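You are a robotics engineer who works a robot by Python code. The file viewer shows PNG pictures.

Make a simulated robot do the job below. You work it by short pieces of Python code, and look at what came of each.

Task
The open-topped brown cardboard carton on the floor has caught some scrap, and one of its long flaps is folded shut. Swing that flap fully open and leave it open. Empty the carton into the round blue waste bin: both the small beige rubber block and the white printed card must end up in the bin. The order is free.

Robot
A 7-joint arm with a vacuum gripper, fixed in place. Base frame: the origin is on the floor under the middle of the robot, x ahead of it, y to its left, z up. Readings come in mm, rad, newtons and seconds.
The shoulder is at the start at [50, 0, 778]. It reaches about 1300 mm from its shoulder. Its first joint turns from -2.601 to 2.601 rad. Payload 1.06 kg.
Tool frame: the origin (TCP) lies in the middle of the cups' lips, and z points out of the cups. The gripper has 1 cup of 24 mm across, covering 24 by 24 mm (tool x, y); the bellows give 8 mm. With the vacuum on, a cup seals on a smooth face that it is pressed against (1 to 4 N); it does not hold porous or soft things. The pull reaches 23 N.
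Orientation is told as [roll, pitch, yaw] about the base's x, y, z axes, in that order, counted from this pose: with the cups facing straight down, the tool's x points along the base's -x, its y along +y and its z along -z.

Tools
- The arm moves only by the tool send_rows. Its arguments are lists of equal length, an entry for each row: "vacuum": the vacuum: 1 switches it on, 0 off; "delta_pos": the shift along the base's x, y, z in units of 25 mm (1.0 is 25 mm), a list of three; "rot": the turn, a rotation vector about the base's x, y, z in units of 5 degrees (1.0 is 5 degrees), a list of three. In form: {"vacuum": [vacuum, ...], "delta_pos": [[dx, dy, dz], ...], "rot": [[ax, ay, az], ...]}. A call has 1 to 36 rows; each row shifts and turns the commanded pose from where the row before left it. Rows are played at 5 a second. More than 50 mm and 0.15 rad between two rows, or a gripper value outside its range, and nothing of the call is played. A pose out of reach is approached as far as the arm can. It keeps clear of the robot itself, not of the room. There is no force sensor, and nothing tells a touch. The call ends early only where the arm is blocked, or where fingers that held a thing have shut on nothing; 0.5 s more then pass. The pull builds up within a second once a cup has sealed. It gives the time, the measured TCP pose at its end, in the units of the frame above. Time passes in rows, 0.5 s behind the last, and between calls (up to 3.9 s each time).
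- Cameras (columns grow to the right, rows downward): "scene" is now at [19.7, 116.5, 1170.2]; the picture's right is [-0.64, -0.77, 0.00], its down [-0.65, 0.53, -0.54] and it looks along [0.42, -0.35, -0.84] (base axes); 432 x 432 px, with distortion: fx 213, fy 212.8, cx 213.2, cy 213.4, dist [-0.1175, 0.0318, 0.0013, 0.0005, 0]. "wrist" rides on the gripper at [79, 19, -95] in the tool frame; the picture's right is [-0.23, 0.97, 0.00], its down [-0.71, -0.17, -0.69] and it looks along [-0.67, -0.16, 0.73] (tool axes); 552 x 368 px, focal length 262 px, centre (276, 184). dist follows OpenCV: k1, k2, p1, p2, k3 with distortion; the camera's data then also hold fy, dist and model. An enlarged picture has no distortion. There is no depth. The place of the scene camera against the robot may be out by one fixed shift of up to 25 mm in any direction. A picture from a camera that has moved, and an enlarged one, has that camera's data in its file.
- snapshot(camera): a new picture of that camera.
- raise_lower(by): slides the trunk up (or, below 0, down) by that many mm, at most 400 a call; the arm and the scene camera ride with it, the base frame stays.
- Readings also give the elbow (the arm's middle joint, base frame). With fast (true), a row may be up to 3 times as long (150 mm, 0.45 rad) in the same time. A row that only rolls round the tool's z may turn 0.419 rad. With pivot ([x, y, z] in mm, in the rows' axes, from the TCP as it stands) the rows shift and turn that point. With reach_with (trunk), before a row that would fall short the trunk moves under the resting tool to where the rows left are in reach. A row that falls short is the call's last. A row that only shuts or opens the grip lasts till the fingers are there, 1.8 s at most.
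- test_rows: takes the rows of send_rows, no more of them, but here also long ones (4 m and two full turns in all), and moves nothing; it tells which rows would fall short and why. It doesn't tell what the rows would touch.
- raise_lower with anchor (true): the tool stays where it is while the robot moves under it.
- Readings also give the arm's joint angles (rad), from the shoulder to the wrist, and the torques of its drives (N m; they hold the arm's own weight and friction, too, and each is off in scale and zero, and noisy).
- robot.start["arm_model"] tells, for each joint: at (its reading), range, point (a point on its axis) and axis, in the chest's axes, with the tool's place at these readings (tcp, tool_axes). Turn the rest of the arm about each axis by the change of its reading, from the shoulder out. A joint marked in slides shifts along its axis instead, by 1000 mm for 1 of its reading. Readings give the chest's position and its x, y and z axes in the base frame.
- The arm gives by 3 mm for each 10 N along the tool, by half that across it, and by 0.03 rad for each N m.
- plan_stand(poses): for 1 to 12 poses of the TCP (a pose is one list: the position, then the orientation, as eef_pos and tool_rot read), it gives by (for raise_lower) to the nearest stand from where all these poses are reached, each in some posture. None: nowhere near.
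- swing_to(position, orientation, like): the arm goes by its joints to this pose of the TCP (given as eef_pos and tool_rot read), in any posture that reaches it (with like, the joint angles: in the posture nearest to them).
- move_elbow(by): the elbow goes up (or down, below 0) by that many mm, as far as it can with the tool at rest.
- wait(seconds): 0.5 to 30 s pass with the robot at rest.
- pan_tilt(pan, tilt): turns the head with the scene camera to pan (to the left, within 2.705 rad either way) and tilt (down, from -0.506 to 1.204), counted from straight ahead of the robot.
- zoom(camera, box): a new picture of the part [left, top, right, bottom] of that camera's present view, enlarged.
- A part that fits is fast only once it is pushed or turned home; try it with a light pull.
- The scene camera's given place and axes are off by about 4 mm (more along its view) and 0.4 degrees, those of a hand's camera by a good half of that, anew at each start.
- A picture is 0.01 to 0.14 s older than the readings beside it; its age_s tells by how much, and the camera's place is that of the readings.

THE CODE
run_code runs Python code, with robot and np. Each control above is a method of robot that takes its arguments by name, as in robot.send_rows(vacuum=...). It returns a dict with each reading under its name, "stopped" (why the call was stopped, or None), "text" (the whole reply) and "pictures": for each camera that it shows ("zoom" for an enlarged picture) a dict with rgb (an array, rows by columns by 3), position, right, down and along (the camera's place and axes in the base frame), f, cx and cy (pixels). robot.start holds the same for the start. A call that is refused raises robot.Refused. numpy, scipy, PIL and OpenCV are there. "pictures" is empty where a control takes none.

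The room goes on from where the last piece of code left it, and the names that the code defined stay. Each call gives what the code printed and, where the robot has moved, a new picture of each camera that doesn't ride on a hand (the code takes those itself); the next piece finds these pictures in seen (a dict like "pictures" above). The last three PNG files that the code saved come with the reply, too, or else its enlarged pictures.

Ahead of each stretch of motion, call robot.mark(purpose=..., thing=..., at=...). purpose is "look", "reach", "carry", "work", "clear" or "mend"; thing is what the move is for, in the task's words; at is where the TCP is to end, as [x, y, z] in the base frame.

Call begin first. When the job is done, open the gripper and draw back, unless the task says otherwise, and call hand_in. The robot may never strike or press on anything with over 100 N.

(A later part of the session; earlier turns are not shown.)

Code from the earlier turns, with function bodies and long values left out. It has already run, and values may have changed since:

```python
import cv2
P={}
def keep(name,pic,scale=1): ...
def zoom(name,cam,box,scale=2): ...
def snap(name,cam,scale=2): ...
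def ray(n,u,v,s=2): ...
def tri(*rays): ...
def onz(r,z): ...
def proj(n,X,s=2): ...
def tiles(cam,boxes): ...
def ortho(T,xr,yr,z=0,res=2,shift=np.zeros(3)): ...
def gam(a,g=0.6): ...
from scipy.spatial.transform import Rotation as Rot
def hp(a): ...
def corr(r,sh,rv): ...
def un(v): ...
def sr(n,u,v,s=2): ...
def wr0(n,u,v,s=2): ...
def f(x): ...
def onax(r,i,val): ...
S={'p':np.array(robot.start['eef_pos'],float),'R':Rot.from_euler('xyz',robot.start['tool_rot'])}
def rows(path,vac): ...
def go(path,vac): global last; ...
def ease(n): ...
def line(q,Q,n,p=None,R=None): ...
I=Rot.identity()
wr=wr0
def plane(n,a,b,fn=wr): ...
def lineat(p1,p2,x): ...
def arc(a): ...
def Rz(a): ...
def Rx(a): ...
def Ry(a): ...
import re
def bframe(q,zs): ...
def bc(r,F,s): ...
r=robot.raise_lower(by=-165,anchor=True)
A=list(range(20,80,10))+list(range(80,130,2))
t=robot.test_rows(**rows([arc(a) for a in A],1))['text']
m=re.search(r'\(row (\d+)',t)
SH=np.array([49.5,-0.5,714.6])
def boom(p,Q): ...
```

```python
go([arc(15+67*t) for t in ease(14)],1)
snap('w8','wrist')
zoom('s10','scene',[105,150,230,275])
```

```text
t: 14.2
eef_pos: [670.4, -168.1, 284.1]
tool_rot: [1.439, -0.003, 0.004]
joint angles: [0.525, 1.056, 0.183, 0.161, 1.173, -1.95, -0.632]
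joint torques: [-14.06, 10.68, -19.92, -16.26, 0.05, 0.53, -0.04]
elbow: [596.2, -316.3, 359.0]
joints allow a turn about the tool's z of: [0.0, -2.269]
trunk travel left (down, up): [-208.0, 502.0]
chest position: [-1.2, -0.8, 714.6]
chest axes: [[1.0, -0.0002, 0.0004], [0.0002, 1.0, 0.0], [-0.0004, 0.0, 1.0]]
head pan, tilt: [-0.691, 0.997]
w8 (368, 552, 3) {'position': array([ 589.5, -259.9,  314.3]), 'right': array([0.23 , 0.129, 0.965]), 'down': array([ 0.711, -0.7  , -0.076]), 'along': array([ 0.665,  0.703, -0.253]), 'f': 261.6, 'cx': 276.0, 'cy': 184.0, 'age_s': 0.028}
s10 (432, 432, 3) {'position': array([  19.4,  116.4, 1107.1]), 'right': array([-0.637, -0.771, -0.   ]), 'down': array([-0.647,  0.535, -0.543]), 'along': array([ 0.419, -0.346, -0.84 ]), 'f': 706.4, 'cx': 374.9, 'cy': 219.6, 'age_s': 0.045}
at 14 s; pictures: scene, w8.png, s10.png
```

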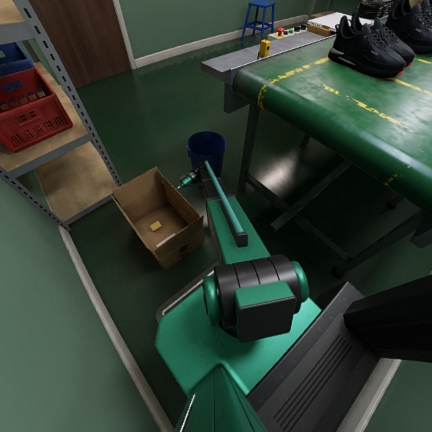

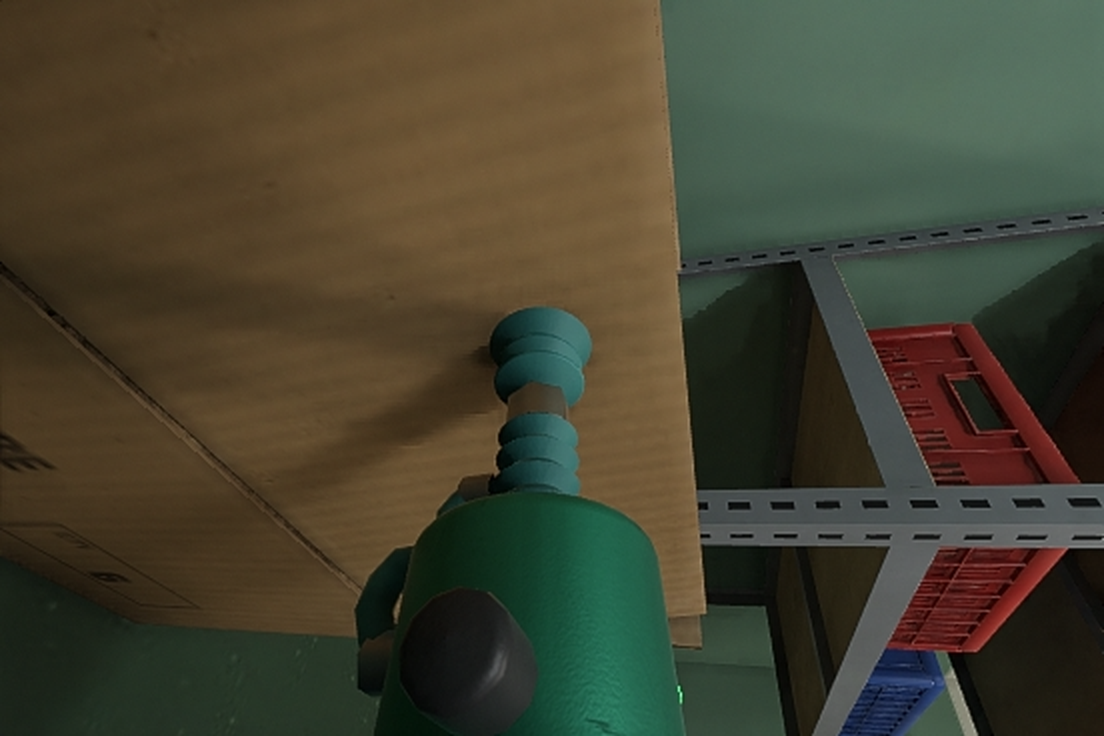

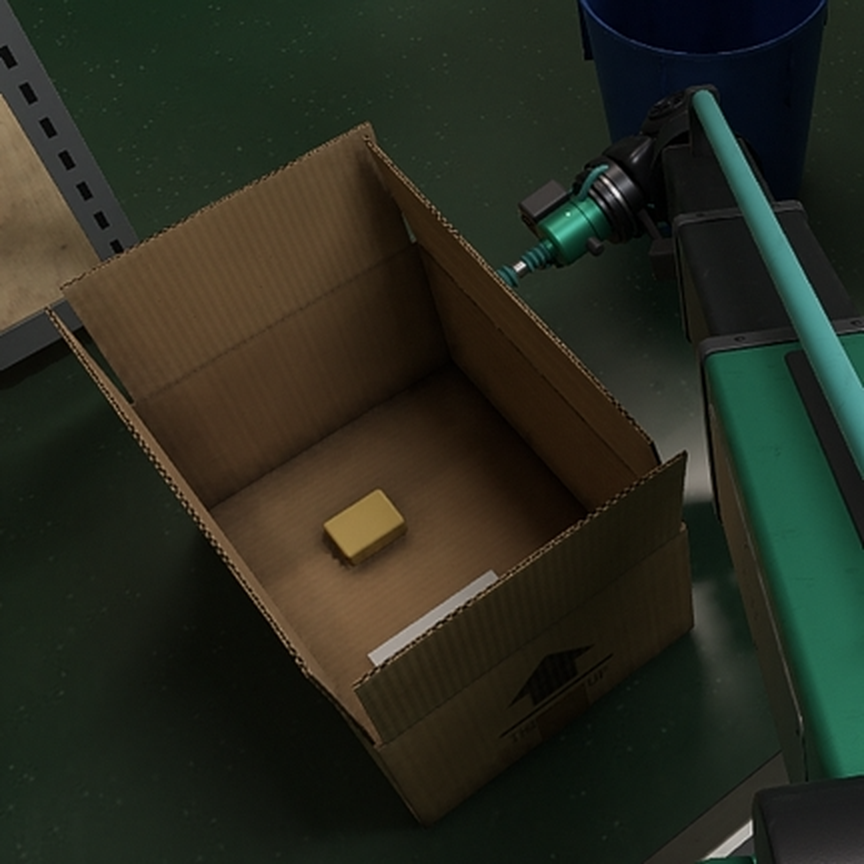

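```python
def flapang(n,u,v,x):
    X=onax(sr(n,u,v),0,x);return X,np.degrees(np.arctan2(X[2]-179.5,X[1]+181)),np.hypot(X[2]-179.5,X[1]+181)
print(flapang('s10',365,139,834),flapang('s10',653,444,466),onz(sr('s10',425,825),0),onz(sr('s10',693,628),0),'card',onz(sr('s10',369,655),5),onz(sr('s10',494,570),5))
go([(arc(a)[0],Rx(82.5)) for a in (84,87,90,93,95,96)],1)
snap('w9','wrist')
zoom('s11','scene',[105,150,230,275])
```

```text
(array([ 834.   , -164.846,  313.851]), np.float64(83.1438565086593), np.float64(135.31872609152165)) (array([ 466.   , -164.945,  313.357]), np.float64(83.16054551939484), np.float64(134.81631836029172)) [466.206  88.225   0.   ] [ 463.628 -183.985    0.   ] card [618.933  45.111   5.   ] [618.123 -82.642   5.   ]
t: 15.7
eef_pos: [670.4, -189.7, 281.9]
tool_rot: [1.441, -0.001, 0.004]
joint angles: [0.552, 1.061, 0.19, 0.166, 1.159, -1.976, -0.634]
joint torques: [-13.03, 15.41, -24.82, -22.19, 0.68, -0.49, -0.01]
elbow: [598.6, -339.1, 351.4]
joints allow a turn about the tool's z of: [0.0, -2.269]
trunk travel left (down, up): [-208.0, 502.0]
chest position: [-1.1, -0.8, 714.6]
chest axes: [[1.0, 0.0, 0.0001], [0.0, 1.0, 0.0], [-0.0001, 0.0, 1.0]]
head pan, tilt: [-0.691, 0.997]
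w9 (368, 552, 3) {'position': array([ 592.1, -283.1,  312.3]), 'right': array([0.232, 0.126, 0.965]), 'down': array([ 0.71 , -0.699, -0.079]), 'along': array([ 0.665,  0.704, -0.252]), 'f': 261.6, 'cx': 276.0, 'cy': 184.0, 'age_s': 0.035}
s11 (432, 432, 3) {'position': array([  19.7,  116.4, 1107.1]), 'right': array([-0.637, -0.771, -0.   ]), 'down': array([-0.647,  0.535, -0.543]), 'along': array([ 0.419, -0.346, -0.84 ]), 'f': 706.4, 'cx': 374.9, 'cy': 219.6, 'age_s': 0.019}
at 16 s; pictures: scene, w9.png, s11.png
```

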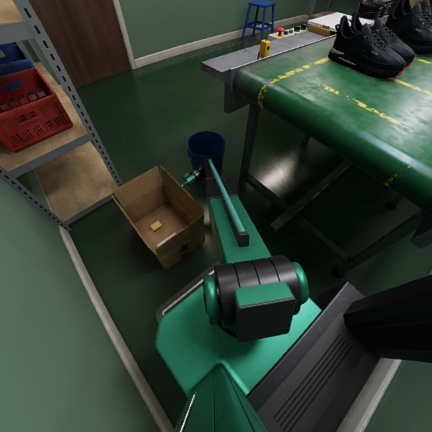

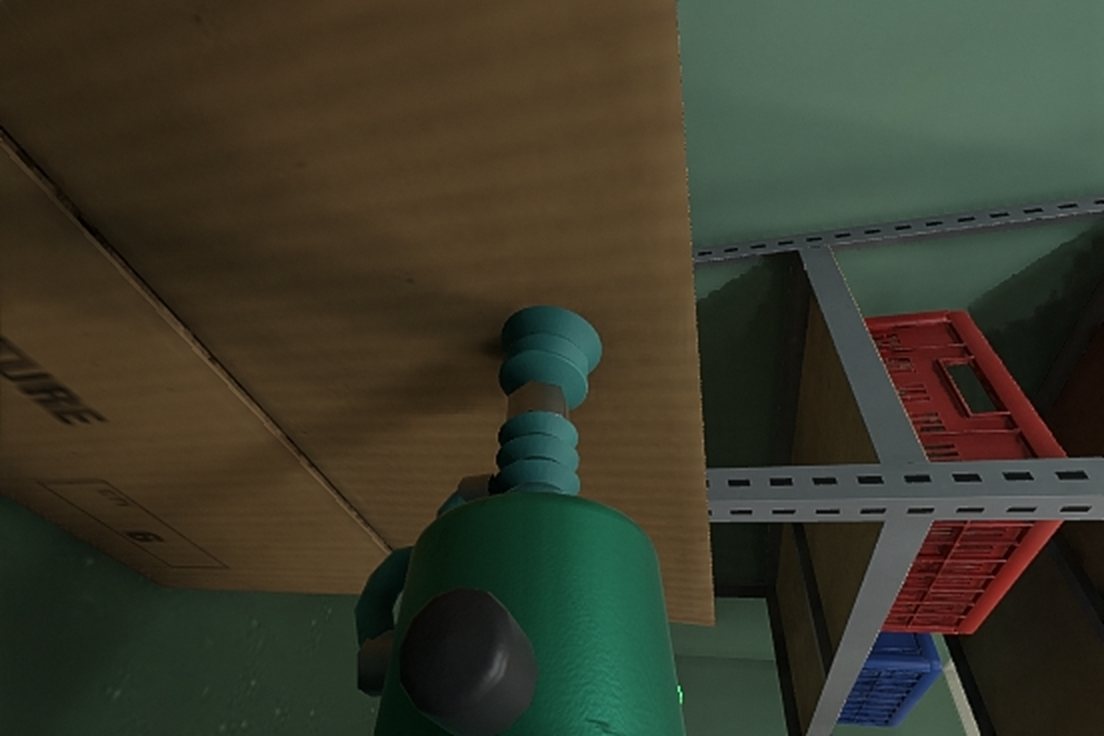

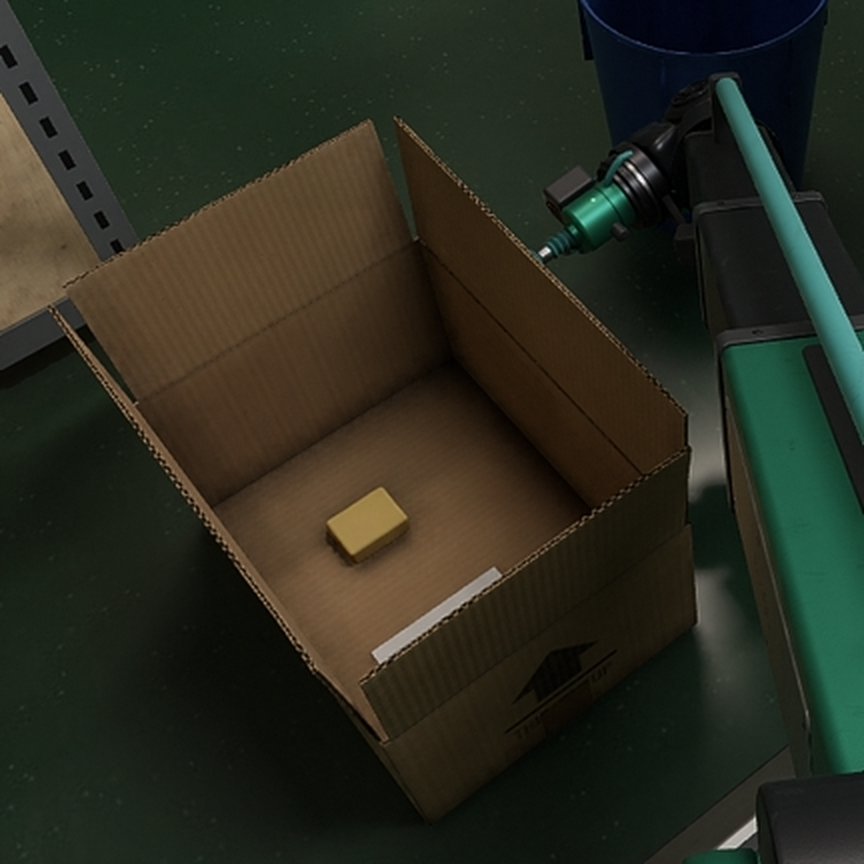

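```python
print(onz(sr('s11',431,821),0),onz(sr('s11',697,624),0))
print('right tip far',tri(sr('s11',397,118),wr('w9',714,626)),onax(sr('s11',397,118),0,834),'near',onax(sr('s11',687,415),0,466))
print('right hinge far',onax(sr('s11',422,239),0,834),onz(sr('s11',422,239),178),onz(sr('s11',640,472),178))
print('left tip far',onax(sr('s11',51,306),0,834),'near',onax(sr('s11',312,665),0,466),'left hinge near',onax(sr('s11',381,748),0,464))
zoom('w9z','wrist',[200,120,350,260])
zoom('s11z','scene',[145,155,215,225])
```

```text
[465.773  82.904   0.   ] [ 464.334 -188.874    0.   ]
right tip far (array([ 835.942, -194.587,  314.059]), [1.4, 1.4]) [ 834.    -194.788  317.218] near [ 466.    -194.396  320.251]
right hinge far [ 834.    -186.144  178.859] [ 834.734 -186.417  178.   ] [ 525.133 -187.848  178.   ]
left tip far [834.     96.098 316.092] near [466.     94.574 325.847] left hinge near [464.     86.112 174.047]
w9z (368, 552, 3) {'position': array([ 592.1, -283.1,  312.3]), 'right': array([0.232, 0.126, 0.965]), 'down': array([ 0.71 , -0.699, -0.079]), 'along': array([ 0.665,  0.704, -0.252]), 'f': 687.5, 'cx': 278.6, 'cy': 168.2, 'age_s': 0.035}
s11z (432, 432, 3) {'position': array([  19.7,  116.4, 1107.1]), 'right': array([-0.637, -0.771, -0.   ]), 'down': array([-0.647,  0.535, -0.543]), 'along': array([ 0.419, -0.346, -0.84 ]), 'f': 1285.0, 'cx': 420.7, 'cy': 360.9, 'age_s': 0.019}
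at 16 s; pictures: w9z.png, s11z.png
```

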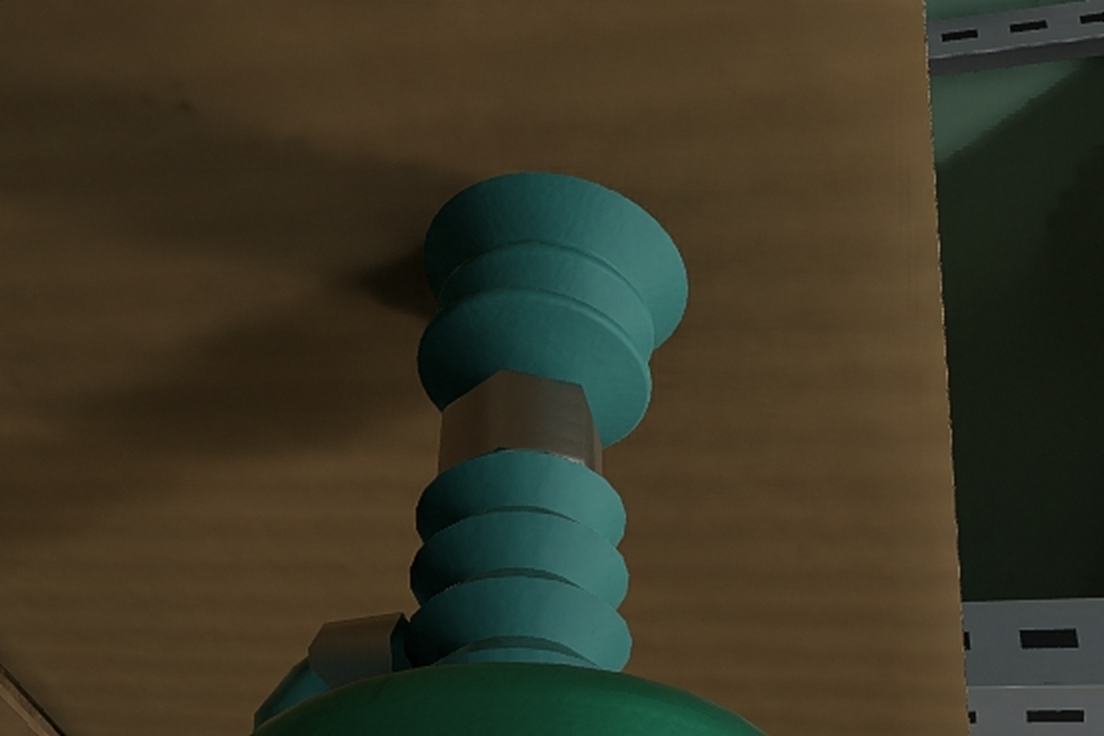

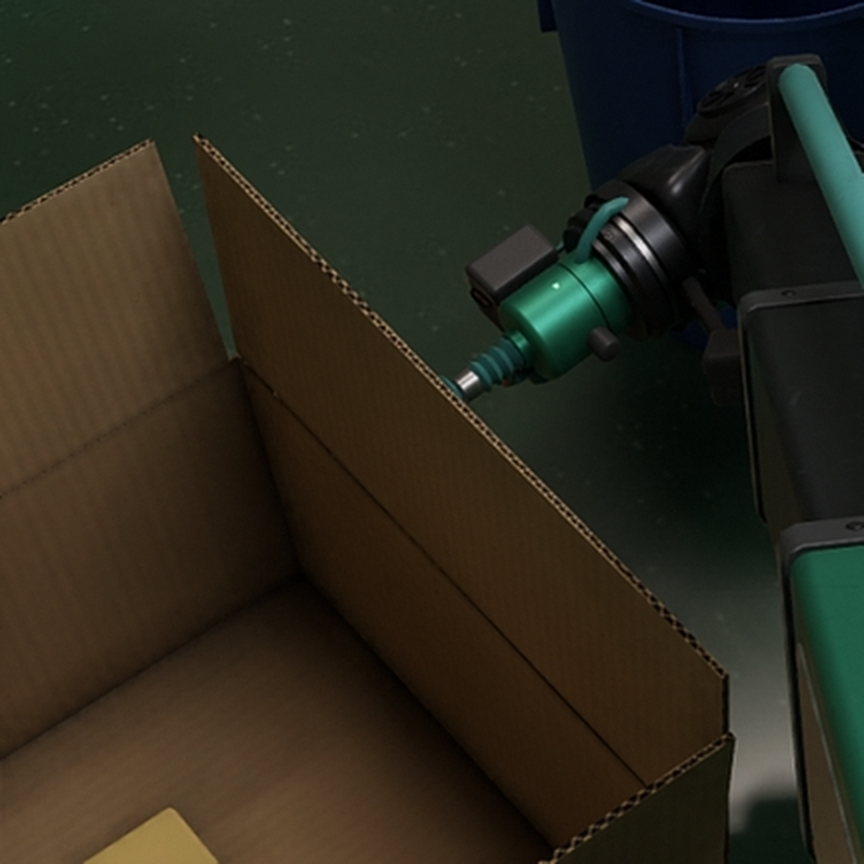

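```python
from scipy.interpolate import CubicSpline, PchipInterpolator
def curve(pts,rvs,n,ts=None):
    pts=np.array([S['p']]+list(pts),float); rvs=np.array([np.degrees(S['R'].as_rotvec())]+list(rvs),float)
    if ts is None:
        d=np.maximum(np.linalg.norm(np.diff(pts,axis=0),axis=1),5*np.linalg.norm(np.diff(rvs,axis=0),axis=1)); ts=np.r_[0,np.cumsum(d)]
    ts=np.array(ts,float)/ts[-1]
    fp=PchipInterpolator(ts,pts);fr=PchipInterpolator(ts,rvs)
    return [(fp(t),Rot.from_rotvec(np.radians(fr(t)))) for t in ease(n)]
def chk(path):
    r=rows(path,0);print('max step',25*np.linalg.norm(r['delta_pos'],axis=1).max(),5*np.linalg.norm(r['rot'],axis=1).max(),robot.test_rows(**r)['text'])
hold=lambda n:[(S['p'].copy(),S['R'])]*n
path=hold(3)+curve([[670,-206,286],[670,-218,325],[670,-200,348],[670,-170,338]],[[81,0,0],[58,0,0],[28,0,0],[0,0,0]],17)
chk(path)
robot.mark(purpose='clear',thing='long flap of the carton',at=[670,-170,338])
go(path,0)
snap('w10','wrist')
zoom('s12','scene',[105,150,230,275])
```

```text
max step 10.70144267408081 6.763567309287417 every row is in reach
t: 20.6
eef_pos: [671.6, -169.2, 337.3]
tool_rot: [-0.003, 0.0, 0.002]
joint angles: [0.265, 1.292, 0.106, 0.084, -0.002, -1.292, -0.267]
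joint torques: [0.37, 18.36, -8.99, -6.06, 0.12, 0.1, -0.11]
elbow: [579.8, -143.2, 555.8]
joints allow a turn about the tool's z of: [3.142, -2.618]
trunk travel left (down, up): [-208.0, 502.0]
chest position: [-1.0, -0.8, 714.6]
chest axes: [[1.0, 0.0, 0.0], [0.0, 1.0, 0.0], [0.0, 0.0, 1.0]]
head pan, tilt: [-0.691, 0.997]
w10 (368, 552, 3) {'position': array([ 592.4, -150.1,  431.8]), 'right': array([ 0.234,  0.972, -0.   ]), 'down': array([ 0.709, -0.17 ,  0.684]), 'along': array([ 0.665, -0.16 , -0.729]), 'f': 261.6, 'cx': 276.0, 'cy': 184.0, 'age_s': 0.025}
s12 (432, 432, 3) {'position': array([  19.8,  116.4, 1107.1]), 'right': array([-0.637, -0.771,  0.   ]), 'down': array([-0.647,  0.535, -0.543]), 'along': array([ 0.419, -0.346, -0.84 ]), 'f': 706.4, 'cx': 374.9, 'cy': 219.6, 'age_s': 0.042}
at 21 s; pictures: scene, w10.png, s12.png
```

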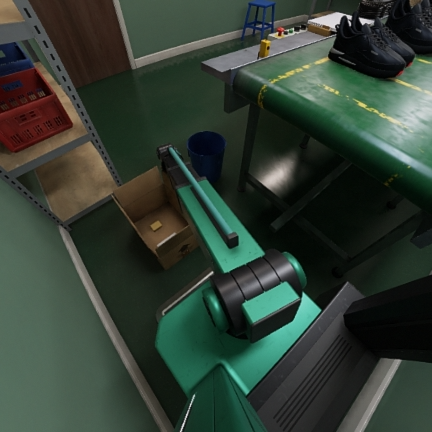

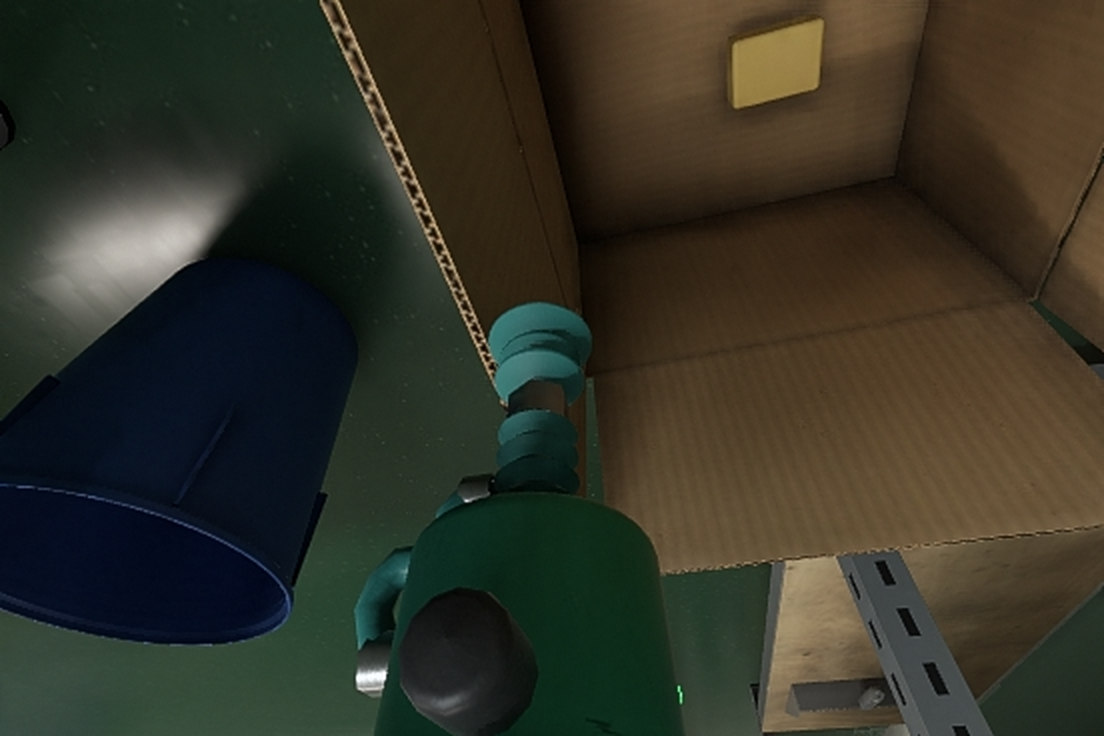

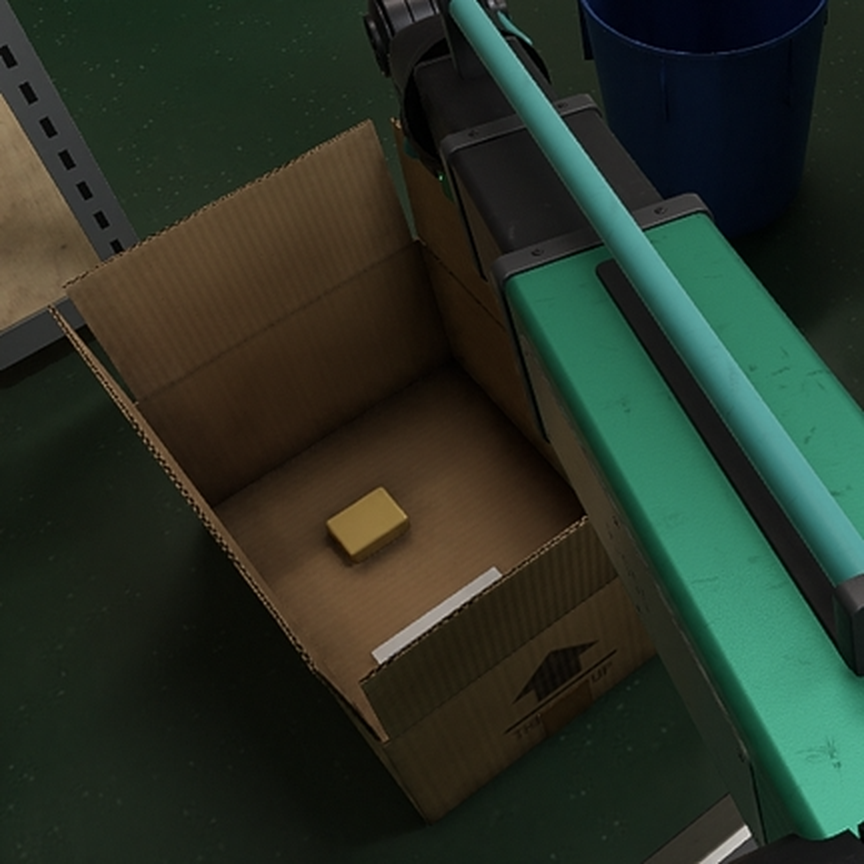

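```python
print('edge',onz(wr('w10',328,0),316),onz(wr('w10',488,362),316),'hinge',onz(wr('w10',478,0),178),onz(wr('w10',565,300),178),'floor',onz(wr('w10',896,176),4.8),onz(wr('w10',578,243),4.8))
robot.mark(purpose='work',thing='long flap of the carton',at=[660,-191,302])
path=curve([[664,-170,308],[660,-178,302],[660,-191,302]],[[0,0,0]]*3,8,ts=[0,3,5,8])
go(path,0)
snap('w11','wrist')
zoom('s13','scene',[105,150,230,275])
```

```text
edge [ 598.327 -193.402  316.   ] [ 690.258 -193.041  316.   ] hinge [ 619.599 -186.877  178.   ] [ 770.715 -184.628  178.   ] floor [833.859  86.472   4.8  ] [ 833.48  -183.051    4.8  ]
t: 22.7
eef_pos: [659.9, -190.5, 301.2]
tool_rot: [-0.001, 0.0, 0.002]
joint angles: [0.302, 1.239, 0.108, 0.087, 0.0, -1.239, -0.304]
joint torques: [0.26, 18.43, -10.14, -8.09, -0.02, 0.11, -0.1]
elbow: [569.4, -163.2, 529.6]
joints allow a turn about the tool's z of: [3.316, -2.618]
trunk travel left (down, up): [-208.0, 502.0]
chest position: [-1.0, -0.8, 714.6]
chest axes: [[1.0, 0.0, 0.0], [0.0, 1.0, 0.0], [0.0, 0.0, 1.0]]
head pan, tilt: [-0.691, 0.997]
w11 (368, 552, 3) {'position': array([ 581.7, -170.4,  397.2]), 'right': array([0.232, 0.973, 0.001]), 'down': array([ 0.708, -0.169,  0.686]), 'along': array([ 0.668, -0.158, -0.728]), 'f': 261.6, 'cx': 276.0, 'cy': 184.0, 'age_s': 0.018}
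s13 (432, 432, 3) {'position': array([  19.8,  116.4, 1107.1]), 'right': array([-0.637, -0.771,  0.   ]), 'down': array([-0.647,  0.535, -0.543]), 'along': array([ 0.419, -0.346, -0.84 ]), 'f': 706.4, 'cx': 374.9, 'cy': 219.6, 'age_s': 0.035}
at 23 s; pictures: scene, w11.png, s13.png
```

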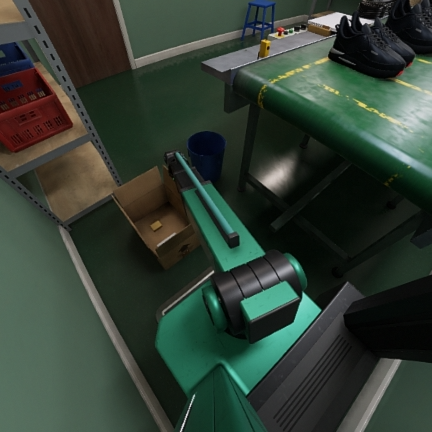

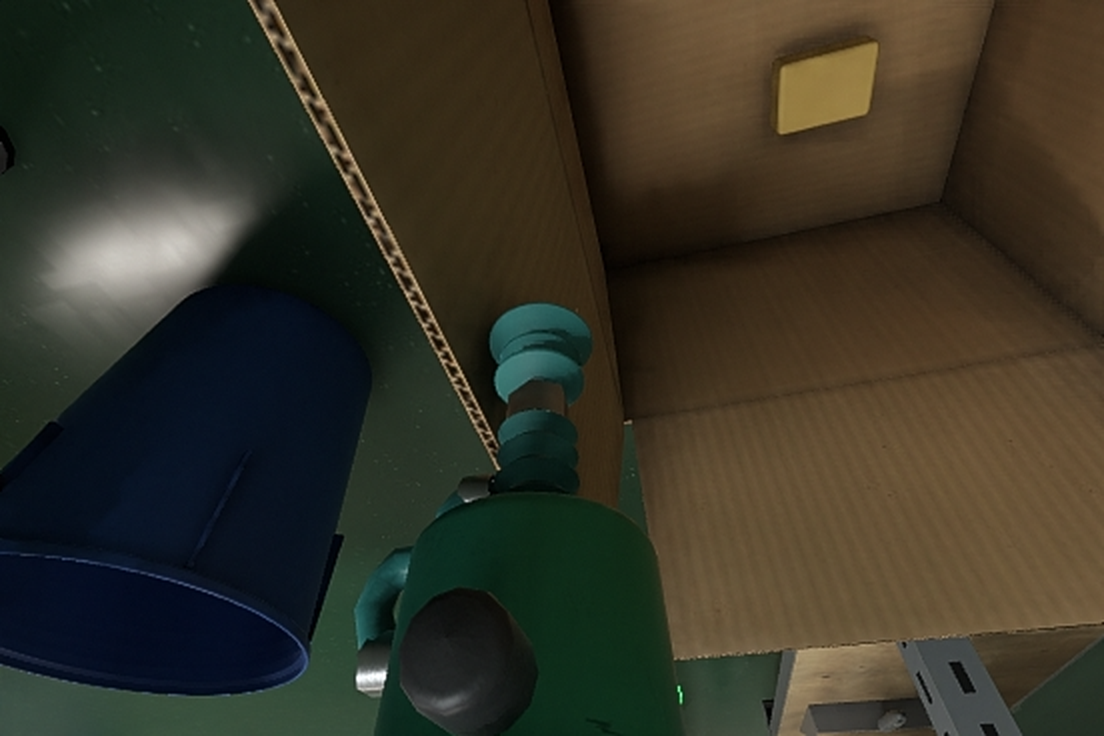

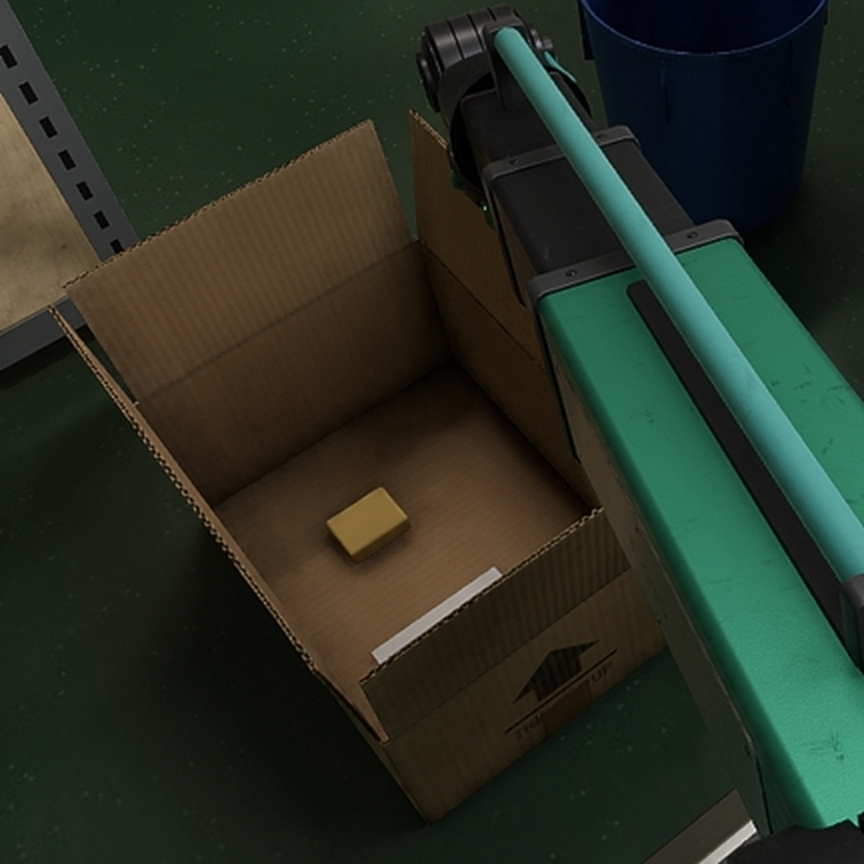

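```python
HY,HZ=-186.5,179.0
def push(a,r=120):
    a=np.radians(a);return np.array([660,HY+r*np.cos(a)+2*np.sin(a)+12,HZ+r*np.sin(a)-2*np.cos(a)]),I
def shift(n0,n1,u,v,h=22):
    g=lambda n:cv2.cvtColor(P[n]['rgb'],cv2.COLOR_RGB2GRAY).astype(np.float32)
    u//=2;v//=2;a=g(n0)[v-h//2:v+h//2,u-h//2:u+h//2];b=cv2.copyMakeBorder(g(n1),30,30,30,30,cv2.BORDER_REPLICATE)[v+30-h//2-15:v+30+h//2+15,u+30-h//2-15:u+30+h//2+15]
    res=cv2.matchTemplate(b,a,cv2.TM_CCOEFF_NORMED);_,mx,_,(x,y)=cv2.minMaxLoc(res)
    x=min(max(x,1),29);y=min(max(y,1),29)
    sx=.5*(res[y,x-1]-res[y,x+1])/(res[y,x-1]-2*res[y,x]+res[y,x+1]); sy=.5*(res[y-1,x]-res[y+1,x])/(res[y-1,x]-2*res[y,x]+res[y+1,x])
    return np.array([x+sx-15,y+sy-15,mx]).round(2)
def cartonshift(n): return [shift('s12',n,*p) for p in [(62,296),(364,682),(431,818),(368,522)]]
def fa(n,u,v):
    X=onax(sr(n,u,v),0,834);return X,np.degrees(np.arctan2(X[2]-HZ,X[1]-HY)),np.hypot(X[2]-HZ,X[1]-HY)
print(fa('s13',413,111),cartonshift('s13'),push(98))
robot.mark(purpose='work',thing='long flap of the carton',at=push(108)[0].round().tolist())
go([push(a) for a in (101,105,108)],0)
snap('w12','wrist')
zoom('s14','scene',[105,150,230,275]);print(cartonshift('s14'))
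```

```text
(array([ 834.   , -209.256,  315.647]), np.float64(99.45472058728089), np.float64(138.52879624320403)) [array([-0.01, -0.01,  1.  ]), array([ 0.  , -0.02,  1.  ]), array([ 0.01, -0.04,  0.99]), array([-0.18, -0.1 ,  0.98])] (array([ 660.   , -189.22 ,  298.111]), Rotation.from_matrix(array([[1., 0., 0.],
                            [0., 1., 0.],
                            [0., 0., 1.]])))
t: 23.6
eef_pos: [661.3, -208.7, 291.6]
tool_rot: [-0.001, 0.0, 0.002]
joint angles: [0.33, 1.229, 0.113, 0.093, 0.002, -1.229, -0.332]
joint torques: [0.34, 17.67, -11.26, -7.64, -0.1, 0.18, -0.08]
elbow: [571.2, -178.5, 518.9]
joints allow a turn about the tool's z of: [3.316, -2.618]
trunk travel left (down, up): [-208.0, 502.0]
chest position: [-1.0, -0.8, 714.6]
chest axes: [[1.0, 0.0, 0.0], [0.0, 1.0, 0.0], [0.0, 0.0, 1.0]]
head pan, tilt: [-0.691, 0.997]
w12 (368, 552, 3) {'position': array([ 582.2, -189.8,  386.7]), 'right': array([0.234, 0.972, 0.001]), 'down': array([ 0.707, -0.17 ,  0.686]), 'along': array([ 0.667, -0.16 , -0.727]), 'f': 261.6, 'cx': 276.0, 'cy': 184.0, 'age_s': 0.022}
s14 (432, 432, 3) {'position': array([  19.8,  116.4, 1107.1]), 'right': array([-0.637, -0.771,  0.   ]), 'down': array([-0.647,  0.535, -0.543]), 'along': array([ 0.419, -0.346, -0.84 ]), 'f': 706.4, 'cx': 374.9, 'cy': 219.6, 'age_s': 0.039}
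[array([-0.02,  0.01,  1.  ]), array([ 0.01, -0.01,  0.99]), array([ 0.  , -0.02,  0.99]), array([ 1.2 , -0.86,  0.98])]
at 24 s; pictures: scene, w12.png, s14.png
```

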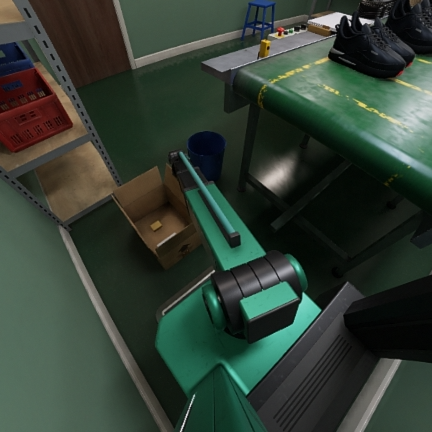

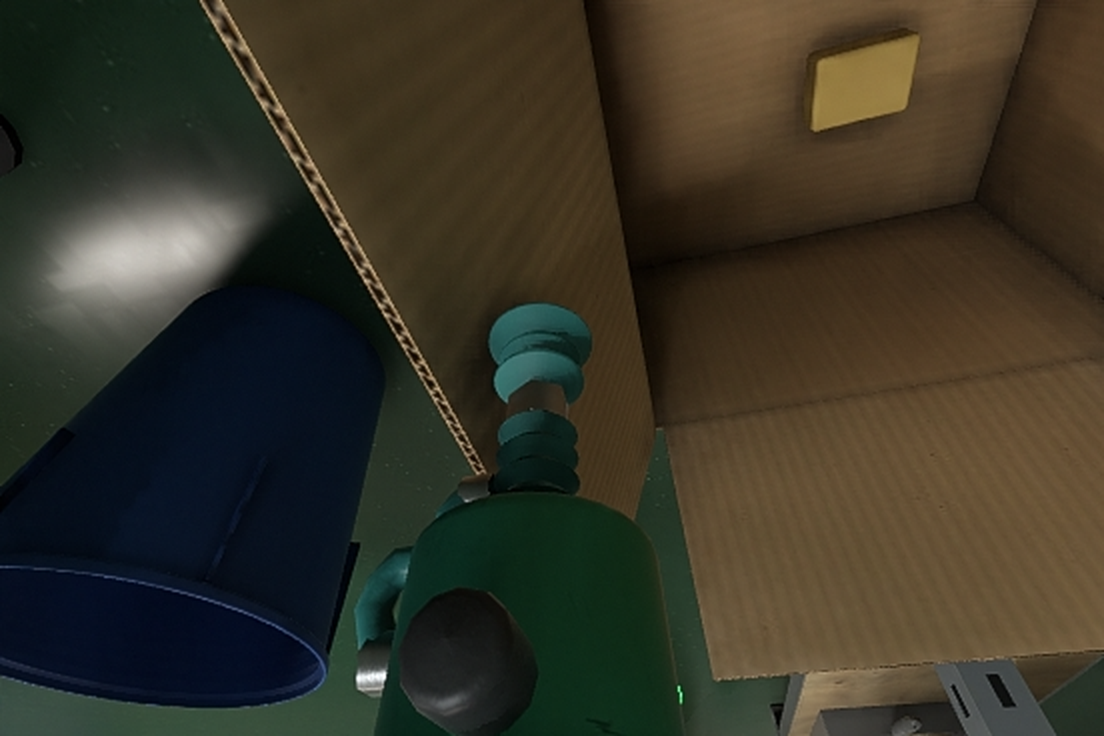

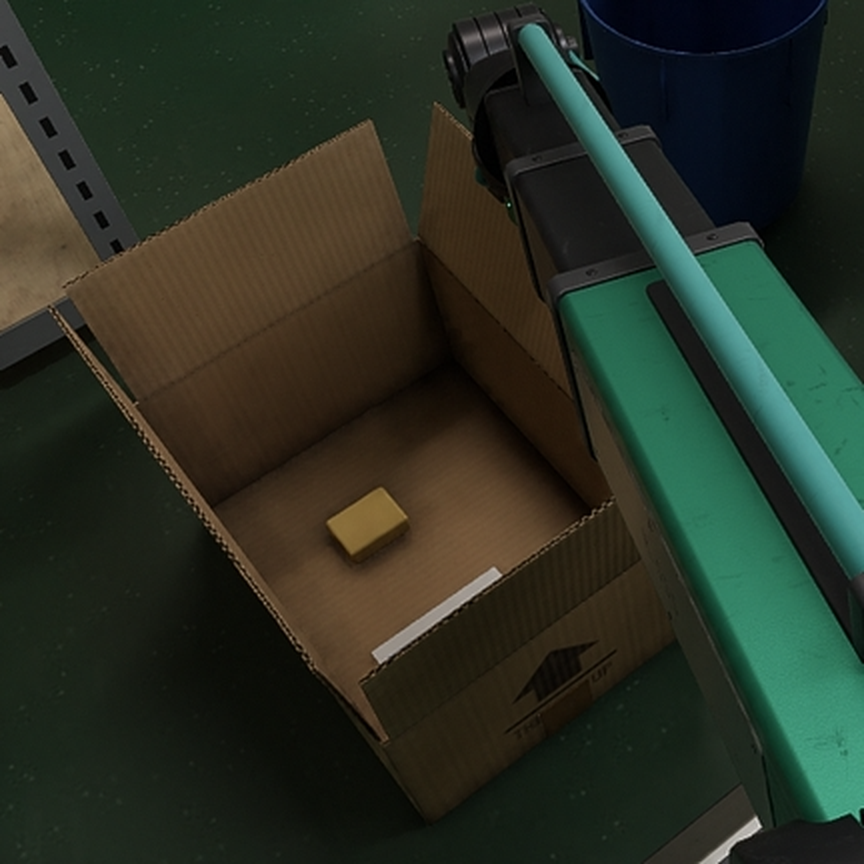

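```python
def cartonshift(n): return np.array([shift('s12',n,*p) for p in [(62,296),(364,682),(431,818)]])
def qzoom(name,cam,box):
    P[name]=robot.zoom(camera=cam,box=box)['pictures']['zoom']
ang=108
robot.mark(purpose='work',thing='long flap of the carton',at=push(178)[0].round().tolist())
while ang<178:
    r=go([push(ang+d) for d in (3,7,10)],0); ang+=10
    qzoom('t','scene',[105,150,230,275]);cs=cartonshift('t');print(ang,cs.tolist())
    if r['stopped'] or np.abs(cs[:,:2]).max()>0.5 or r['joint torques'][1]<14.5: break
snap('w13','wrist')
zoom('s15','scene',[105,150,230,275])
```

```text
t: 24.6
eef_pos: [660.0, -228.7, 285.3]
tool_rot: [-0.001, 0.0, 0.002]
joint angles: [0.358, 1.222, 0.117, 0.096, 0.0, -1.222, -0.36]
joint torques: [0.21, 18.6, -10.79, -7.72, -0.03, 0.14, 0.03]
elbow: [572.8, -200.6, 511.8]
joints allow a turn about the tool's z of: [3.316, -2.618]
trunk travel left (down, up): [-208.0, 502.0]
chest position: [-1.0, -0.8, 714.6]
chest axes: [[1.0, 0.0, 0.0], [0.0, 1.0, 0.0], [0.0, 0.0, 1.0]]
head pan, tilt: [-0.691, 0.997]
118 [[-0.01, -0.01, 1.0], [0.02, -0.01, 0.99], [-0.0, -0.01, 0.98]]
t: 25.7
eef_pos: [660.5, -246.1, 272.8]
tool_rot: [-0.001, 0.0, 0.002]
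joint angles: [0.384, 1.21, 0.122, 0.101, 0.0, -1.21, -0.386]
joint torques: [-0.11, 18.58, -11.44, -7.83, -0.07, 0.16, 0.06]
elbow: [576.1, -215.3, 503.1]
joints allow a turn about the tool's z of: [3.316, -2.618]
trunk travel left (down, up): [-208.0, 502.0]
chest position: [-1.0, -0.8, 714.6]
chest axes: [[1.0, 0.0, 0.0], [0.0, 1.0, 0.0], [0.0, 0.0, 1.0]]
head pan, tilt: [-0.691, 0.997]
128 [[-0.02, 0.0, 1.0], [0.03, -0.01, 0.99], [-0.0, -0.01, 0.98]]
t: 26.7
eef_pos: [660.5, -261.1, 259.8]
tool_rot: [-0.001, -0.002, 0.002]
joint angles: [0.405, 1.196, 0.127, 0.106, 0.0, -1.196, -0.407]
joint torques: [0.4, 19.18, -11.93, -9.44, 0.0, 0.0, -0.04]
elbow: [576.9, -224.0, 491.1]
joints allow a turn about the tool's z of: [3.316, -2.618]
trunk travel left (down, up): [-208.0, 502.0]
chest position: [-1.0, -0.8, 714.6]
chest axes: [[1.0, 0.0, 0.0], [0.0, 1.0, 0.0], [0.0, 0.0, 1.0]]
head pan, tilt: [-0.691, 0.997]
138 [[-0.03, 0.01, 1.0], [0.03, -0.01, 0.98], [-0.02, -0.02, 0.97]]
t: 27.7
eef_pos: [661.9, -274.4, 242.4]
tool_rot: [-0.001, 0.0, 0.002]
joint angles: [0.422, 1.176, 0.134, 0.112, 0.0, -1.176, -0.424]
joint torques: [0.45, 19.18, -12.74, -9.4, -0.06, 0.11, 0.04]
elbow: [576.7, -236.5, 476.0]
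joints allow a turn about the tool's z of: [3.316, -2.443]
trunk travel left (down, up): [-208.0, 502.0]
chest position: [-1.0, -0.8, 714.6]
chest axes: [[1.0, 0.0, 0.0], [0.0, 1.0, 0.0], [0.0, 0.0, 1.0]]
head pan, tilt: [-0.691, 0.997]
148 [[-0.03, 0.0, 1.0], [0.04, 0.01, 0.98], [-0.03, -0.02, 0.97]]
t: 28.7
eef_pos: [659.7, -284.8, 227.2]
tool_rot: [-0.003, -0.002, 0.002]
joint angles: [0.436, 1.157, 0.138, 0.117, -0.002, -1.155, -0.436]
joint torques: [0.58, 16.13, -12.39, -8.57, 0.05, 0.05, -0.02]
elbow: [576.2, -245.1, 460.4]
joints allow a turn about the tool's z of: [3.316, -2.443]
trunk travel left (down, up): [-208.0, 502.0]
chest position: [-1.2, -0.7, 714.6]
chest axes: [[1.0, 0.0, 0.0003], [0.0, 1.0, -0.0001], [-0.0003, 0.0001, 1.0]]
head pan, tilt: [-0.691, 0.997]
158 [[-6.98, 4.07, 0.8], [7.99, -12.05, 0.7], [-0.99, -2.76, 0.88]]
w13 (368, 552, 3) {'position': array([ 580.5, -265.5,  321.8]), 'right': array([ 0.234,  0.972, -0.002]), 'down': array([ 0.707, -0.169,  0.687]), 'along': array([ 0.667, -0.162, -0.727]), 'f': 261.6, 'cx': 276.0, 'cy': 184.0, 'age_s': 0.029}
s15 (432, 432, 3) {'position': array([  19.5,  116.5, 1107.1]), 'right': array([-0.637, -0.771, -0.   ]), 'down': array([-0.647,  0.535, -0.543]), 'along': array([ 0.419, -0.346, -0.84 ]), 'f': 706.4, 'cx': 374.9, 'cy': 219.6, 'age_s': 0.047}
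at 29 s; pictures: scene, w13.png, s15.png
```

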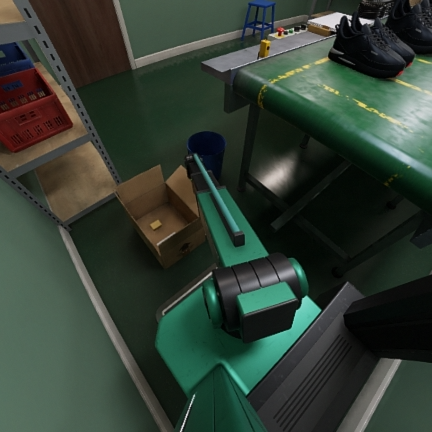

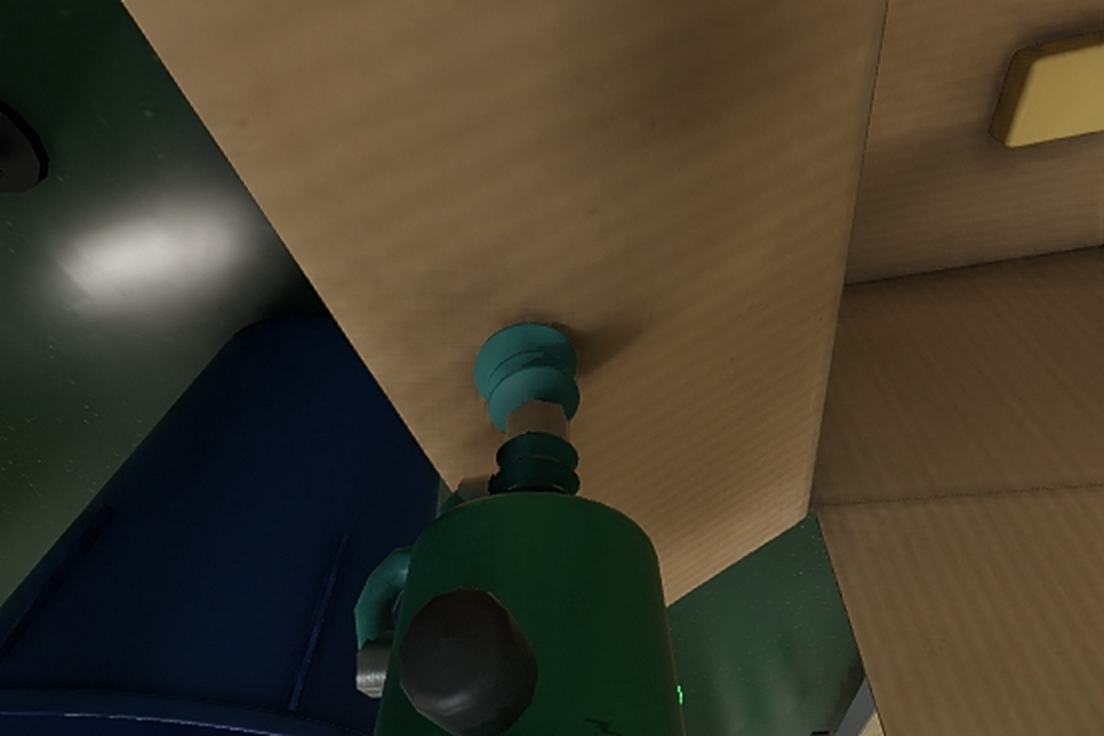

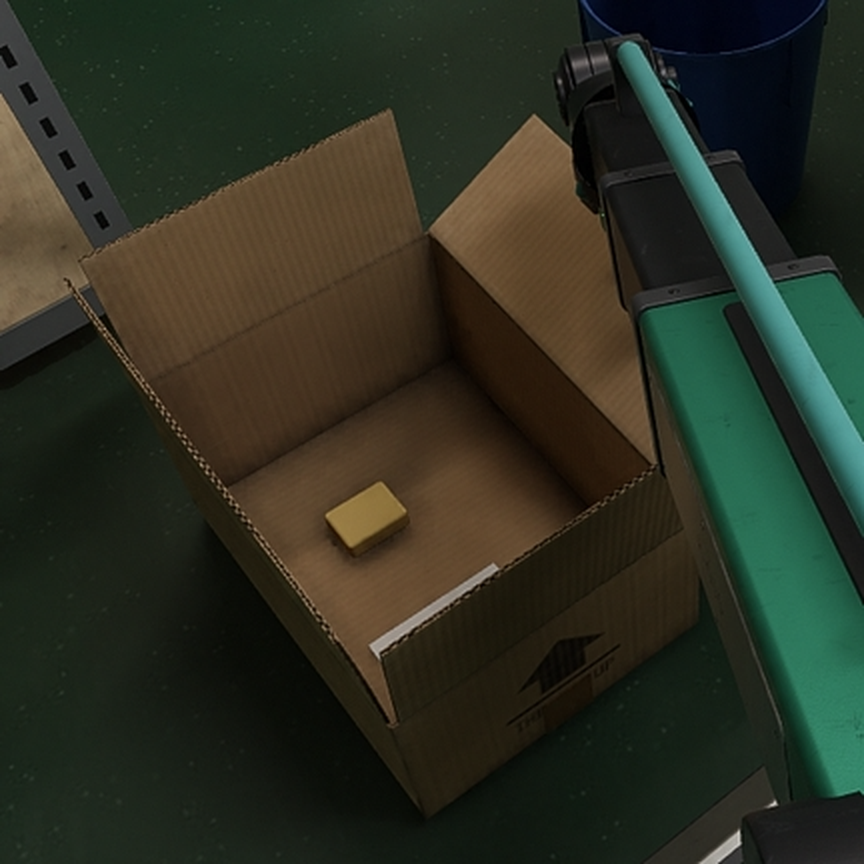

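```python
robot.mark(purpose='clear',thing='long flap of the carton',at=[660,-265,256])
go([push(a) for a in (156,154,152,150,147,141)],0)
robot.mark(purpose='reach',thing='small beige rubber block',at=[719,-20,24])
path=curve([[680,-190,262],[708,-70,215],[719,-20,75]],[[0,0,0]]*3,14);chk(path)
go(path,0)
snap('w14','wrist')
zoom('s16','scene',[105,150,230,275]);print(cartonshift('s16'))
```

```text
t: 30.3
eef_pos: [659.6, -265.9, 256.4]
tool_rot: [-0.001, 0.0, 0.002]
joint angles: [0.41, 1.19, 0.129, 0.108, 0.0, -1.19, -0.412]
joint torques: [-0.24, 18.26, -11.94, -8.91, 0.13, -0.04, -0.07]
elbow: [576.2, -229.0, 485.3]
joints allow a turn about the tool's z of: [3.316, -2.443]
trunk travel left (down, up): [-208.0, 502.0]
chest position: [-1.0, -0.8, 714.5]
chest axes: [[1.0, -0.0001, 0.0], [0.0001, 1.0, 0.0], [0.0, 0.0, 1.0]]
head pan, tilt: [-0.691, 0.997]
max step 37.914421192037025 0.0 every row is in reach
t: 33.6
eef_pos: [720.8, -20.6, 74.7]
tool_rot: [-0.001, 0.0, 0.002]
joint angles: [0.03, 0.983, 0.173, 0.154, 0.0, -0.983, -0.031]
joint torques: [0.51, 19.67, -18.06, -14.18, 0.07, 0.03, -0.06]
elbow: [638.5, -17.5, 324.3]
joints allow a turn about the tool's z of: [2.967, -2.967]
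trunk travel left (down, up): [-208.0, 502.0]
chest position: [-1.0, -0.8, 714.6]
chest axes: [[1.0, 0.0, 0.0], [0.0, 1.0, 0.0], [0.0, 0.0, 1.0]]
head pan, tilt: [-0.691, 0.997]
w14 (368, 552, 3) {'position': array([640.6,  -2.1, 169.6]), 'right': array([ 0.234,  0.972, -0.   ]), 'down': array([ 0.707, -0.17 ,  0.686]), 'along': array([ 0.667, -0.161, -0.727]), 'f': 261.6, 'cx': 276.0, 'cy': 184.0, 'age_s': 0.035}
s16 (432, 432, 3) {'position': array([  19.8,  116.5, 1107.1]), 'right': array([-0.637, -0.771,  0.   ]), 'down': array([-0.647,  0.535, -0.543]), 'along': array([ 0.419, -0.346, -0.84 ]), 'f': 706.4, 'cx': 374.9, 'cy': 219.6, 'age_s': 0.019}
[[-0.01 -0.    1.  ]
 [ 0.08 -0.02  0.98]
 [ 0.05 -0.13  0.98]]
at 34 s; pictures: scene, w14.png, s16.png
```

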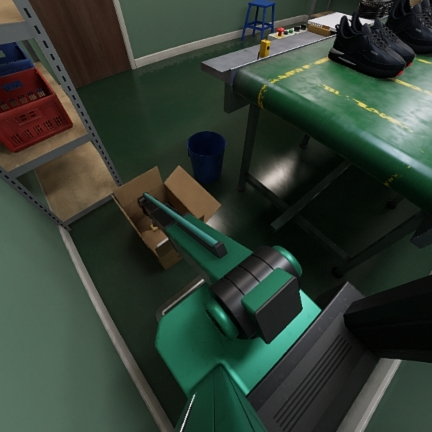

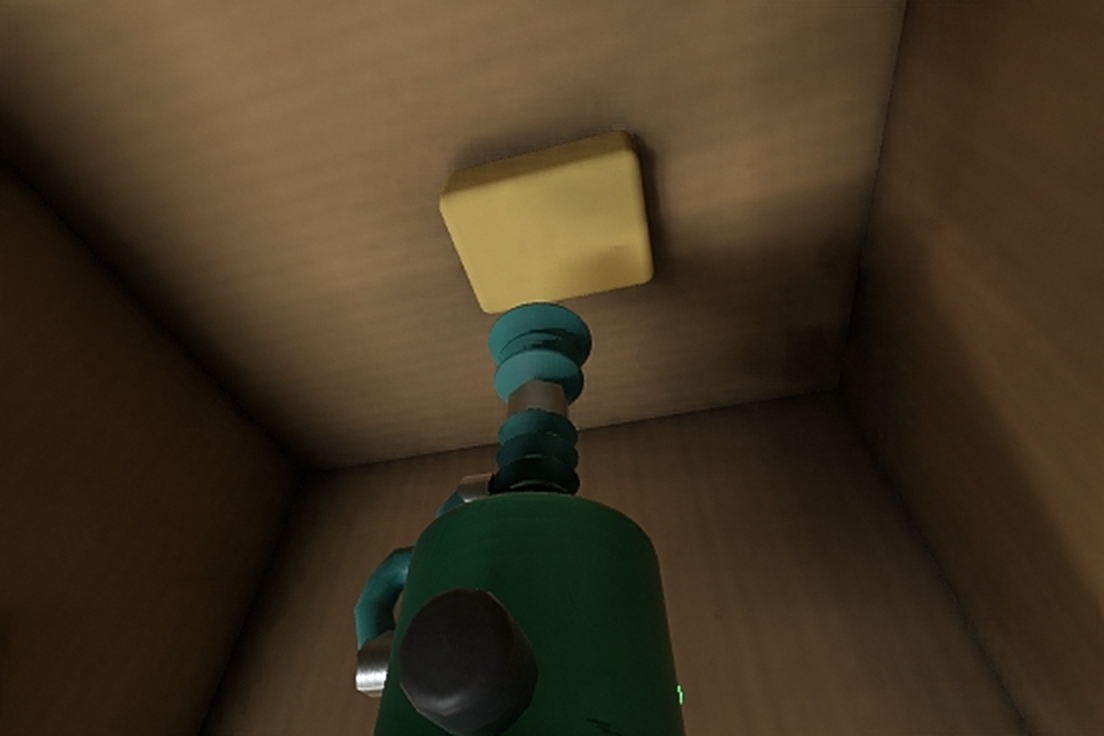

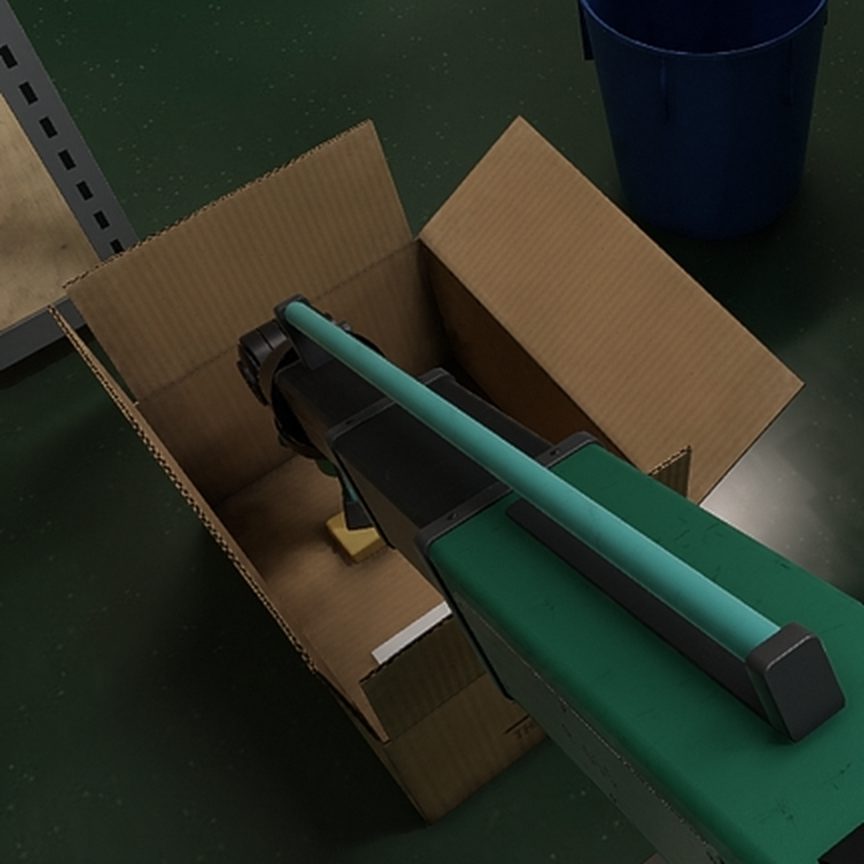

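```python
print(fa('s16',519,115))
c=[tri(wr('w14',*a),wr('w10',*b),sr('s12',*s)) for a,b,s in [((653,280),(819,87),(327,522)),((484,315),(735,109),(383,487)),((440,201),(733,42),(410,519)),((638,149),(823,20),(353,557))]]
for x in c:print(x)
print(np.mean([x[0] for x in c],0))
print('floor',tri(wr('w14',838,388),wr('w10',896,176)),tri(wr('w14',308,472),wr('w10',578,243),sr('s12',455,360)))
```

```text
(array([ 834.   , -300.829,  253.787]), np.float64(146.80967100069407), np.float64(136.61751503046466))
(array([739.467,   7.822,  28.114]), [0.3, 0.1, 0.2])
(array([740.48 , -49.465,  26.969]), [0.4, 0.5, 0.8])
(array([698.802, -50.093,  23.97 ]), [1.2, 0.5, 1.0])
(array([699.44 ,   8.348,  21.646]), [0.2, 0.5, 0.7])
[719.547 -20.847  25.175]
floor (array([833.829,  85.439,   4.13 ]), [1.2, 1.2]) (array([ 834.557, -183.009,    2.954]), [1.1, 0.2, 1.0])
at 34 s; pictures: none, as the robot has not moved
```

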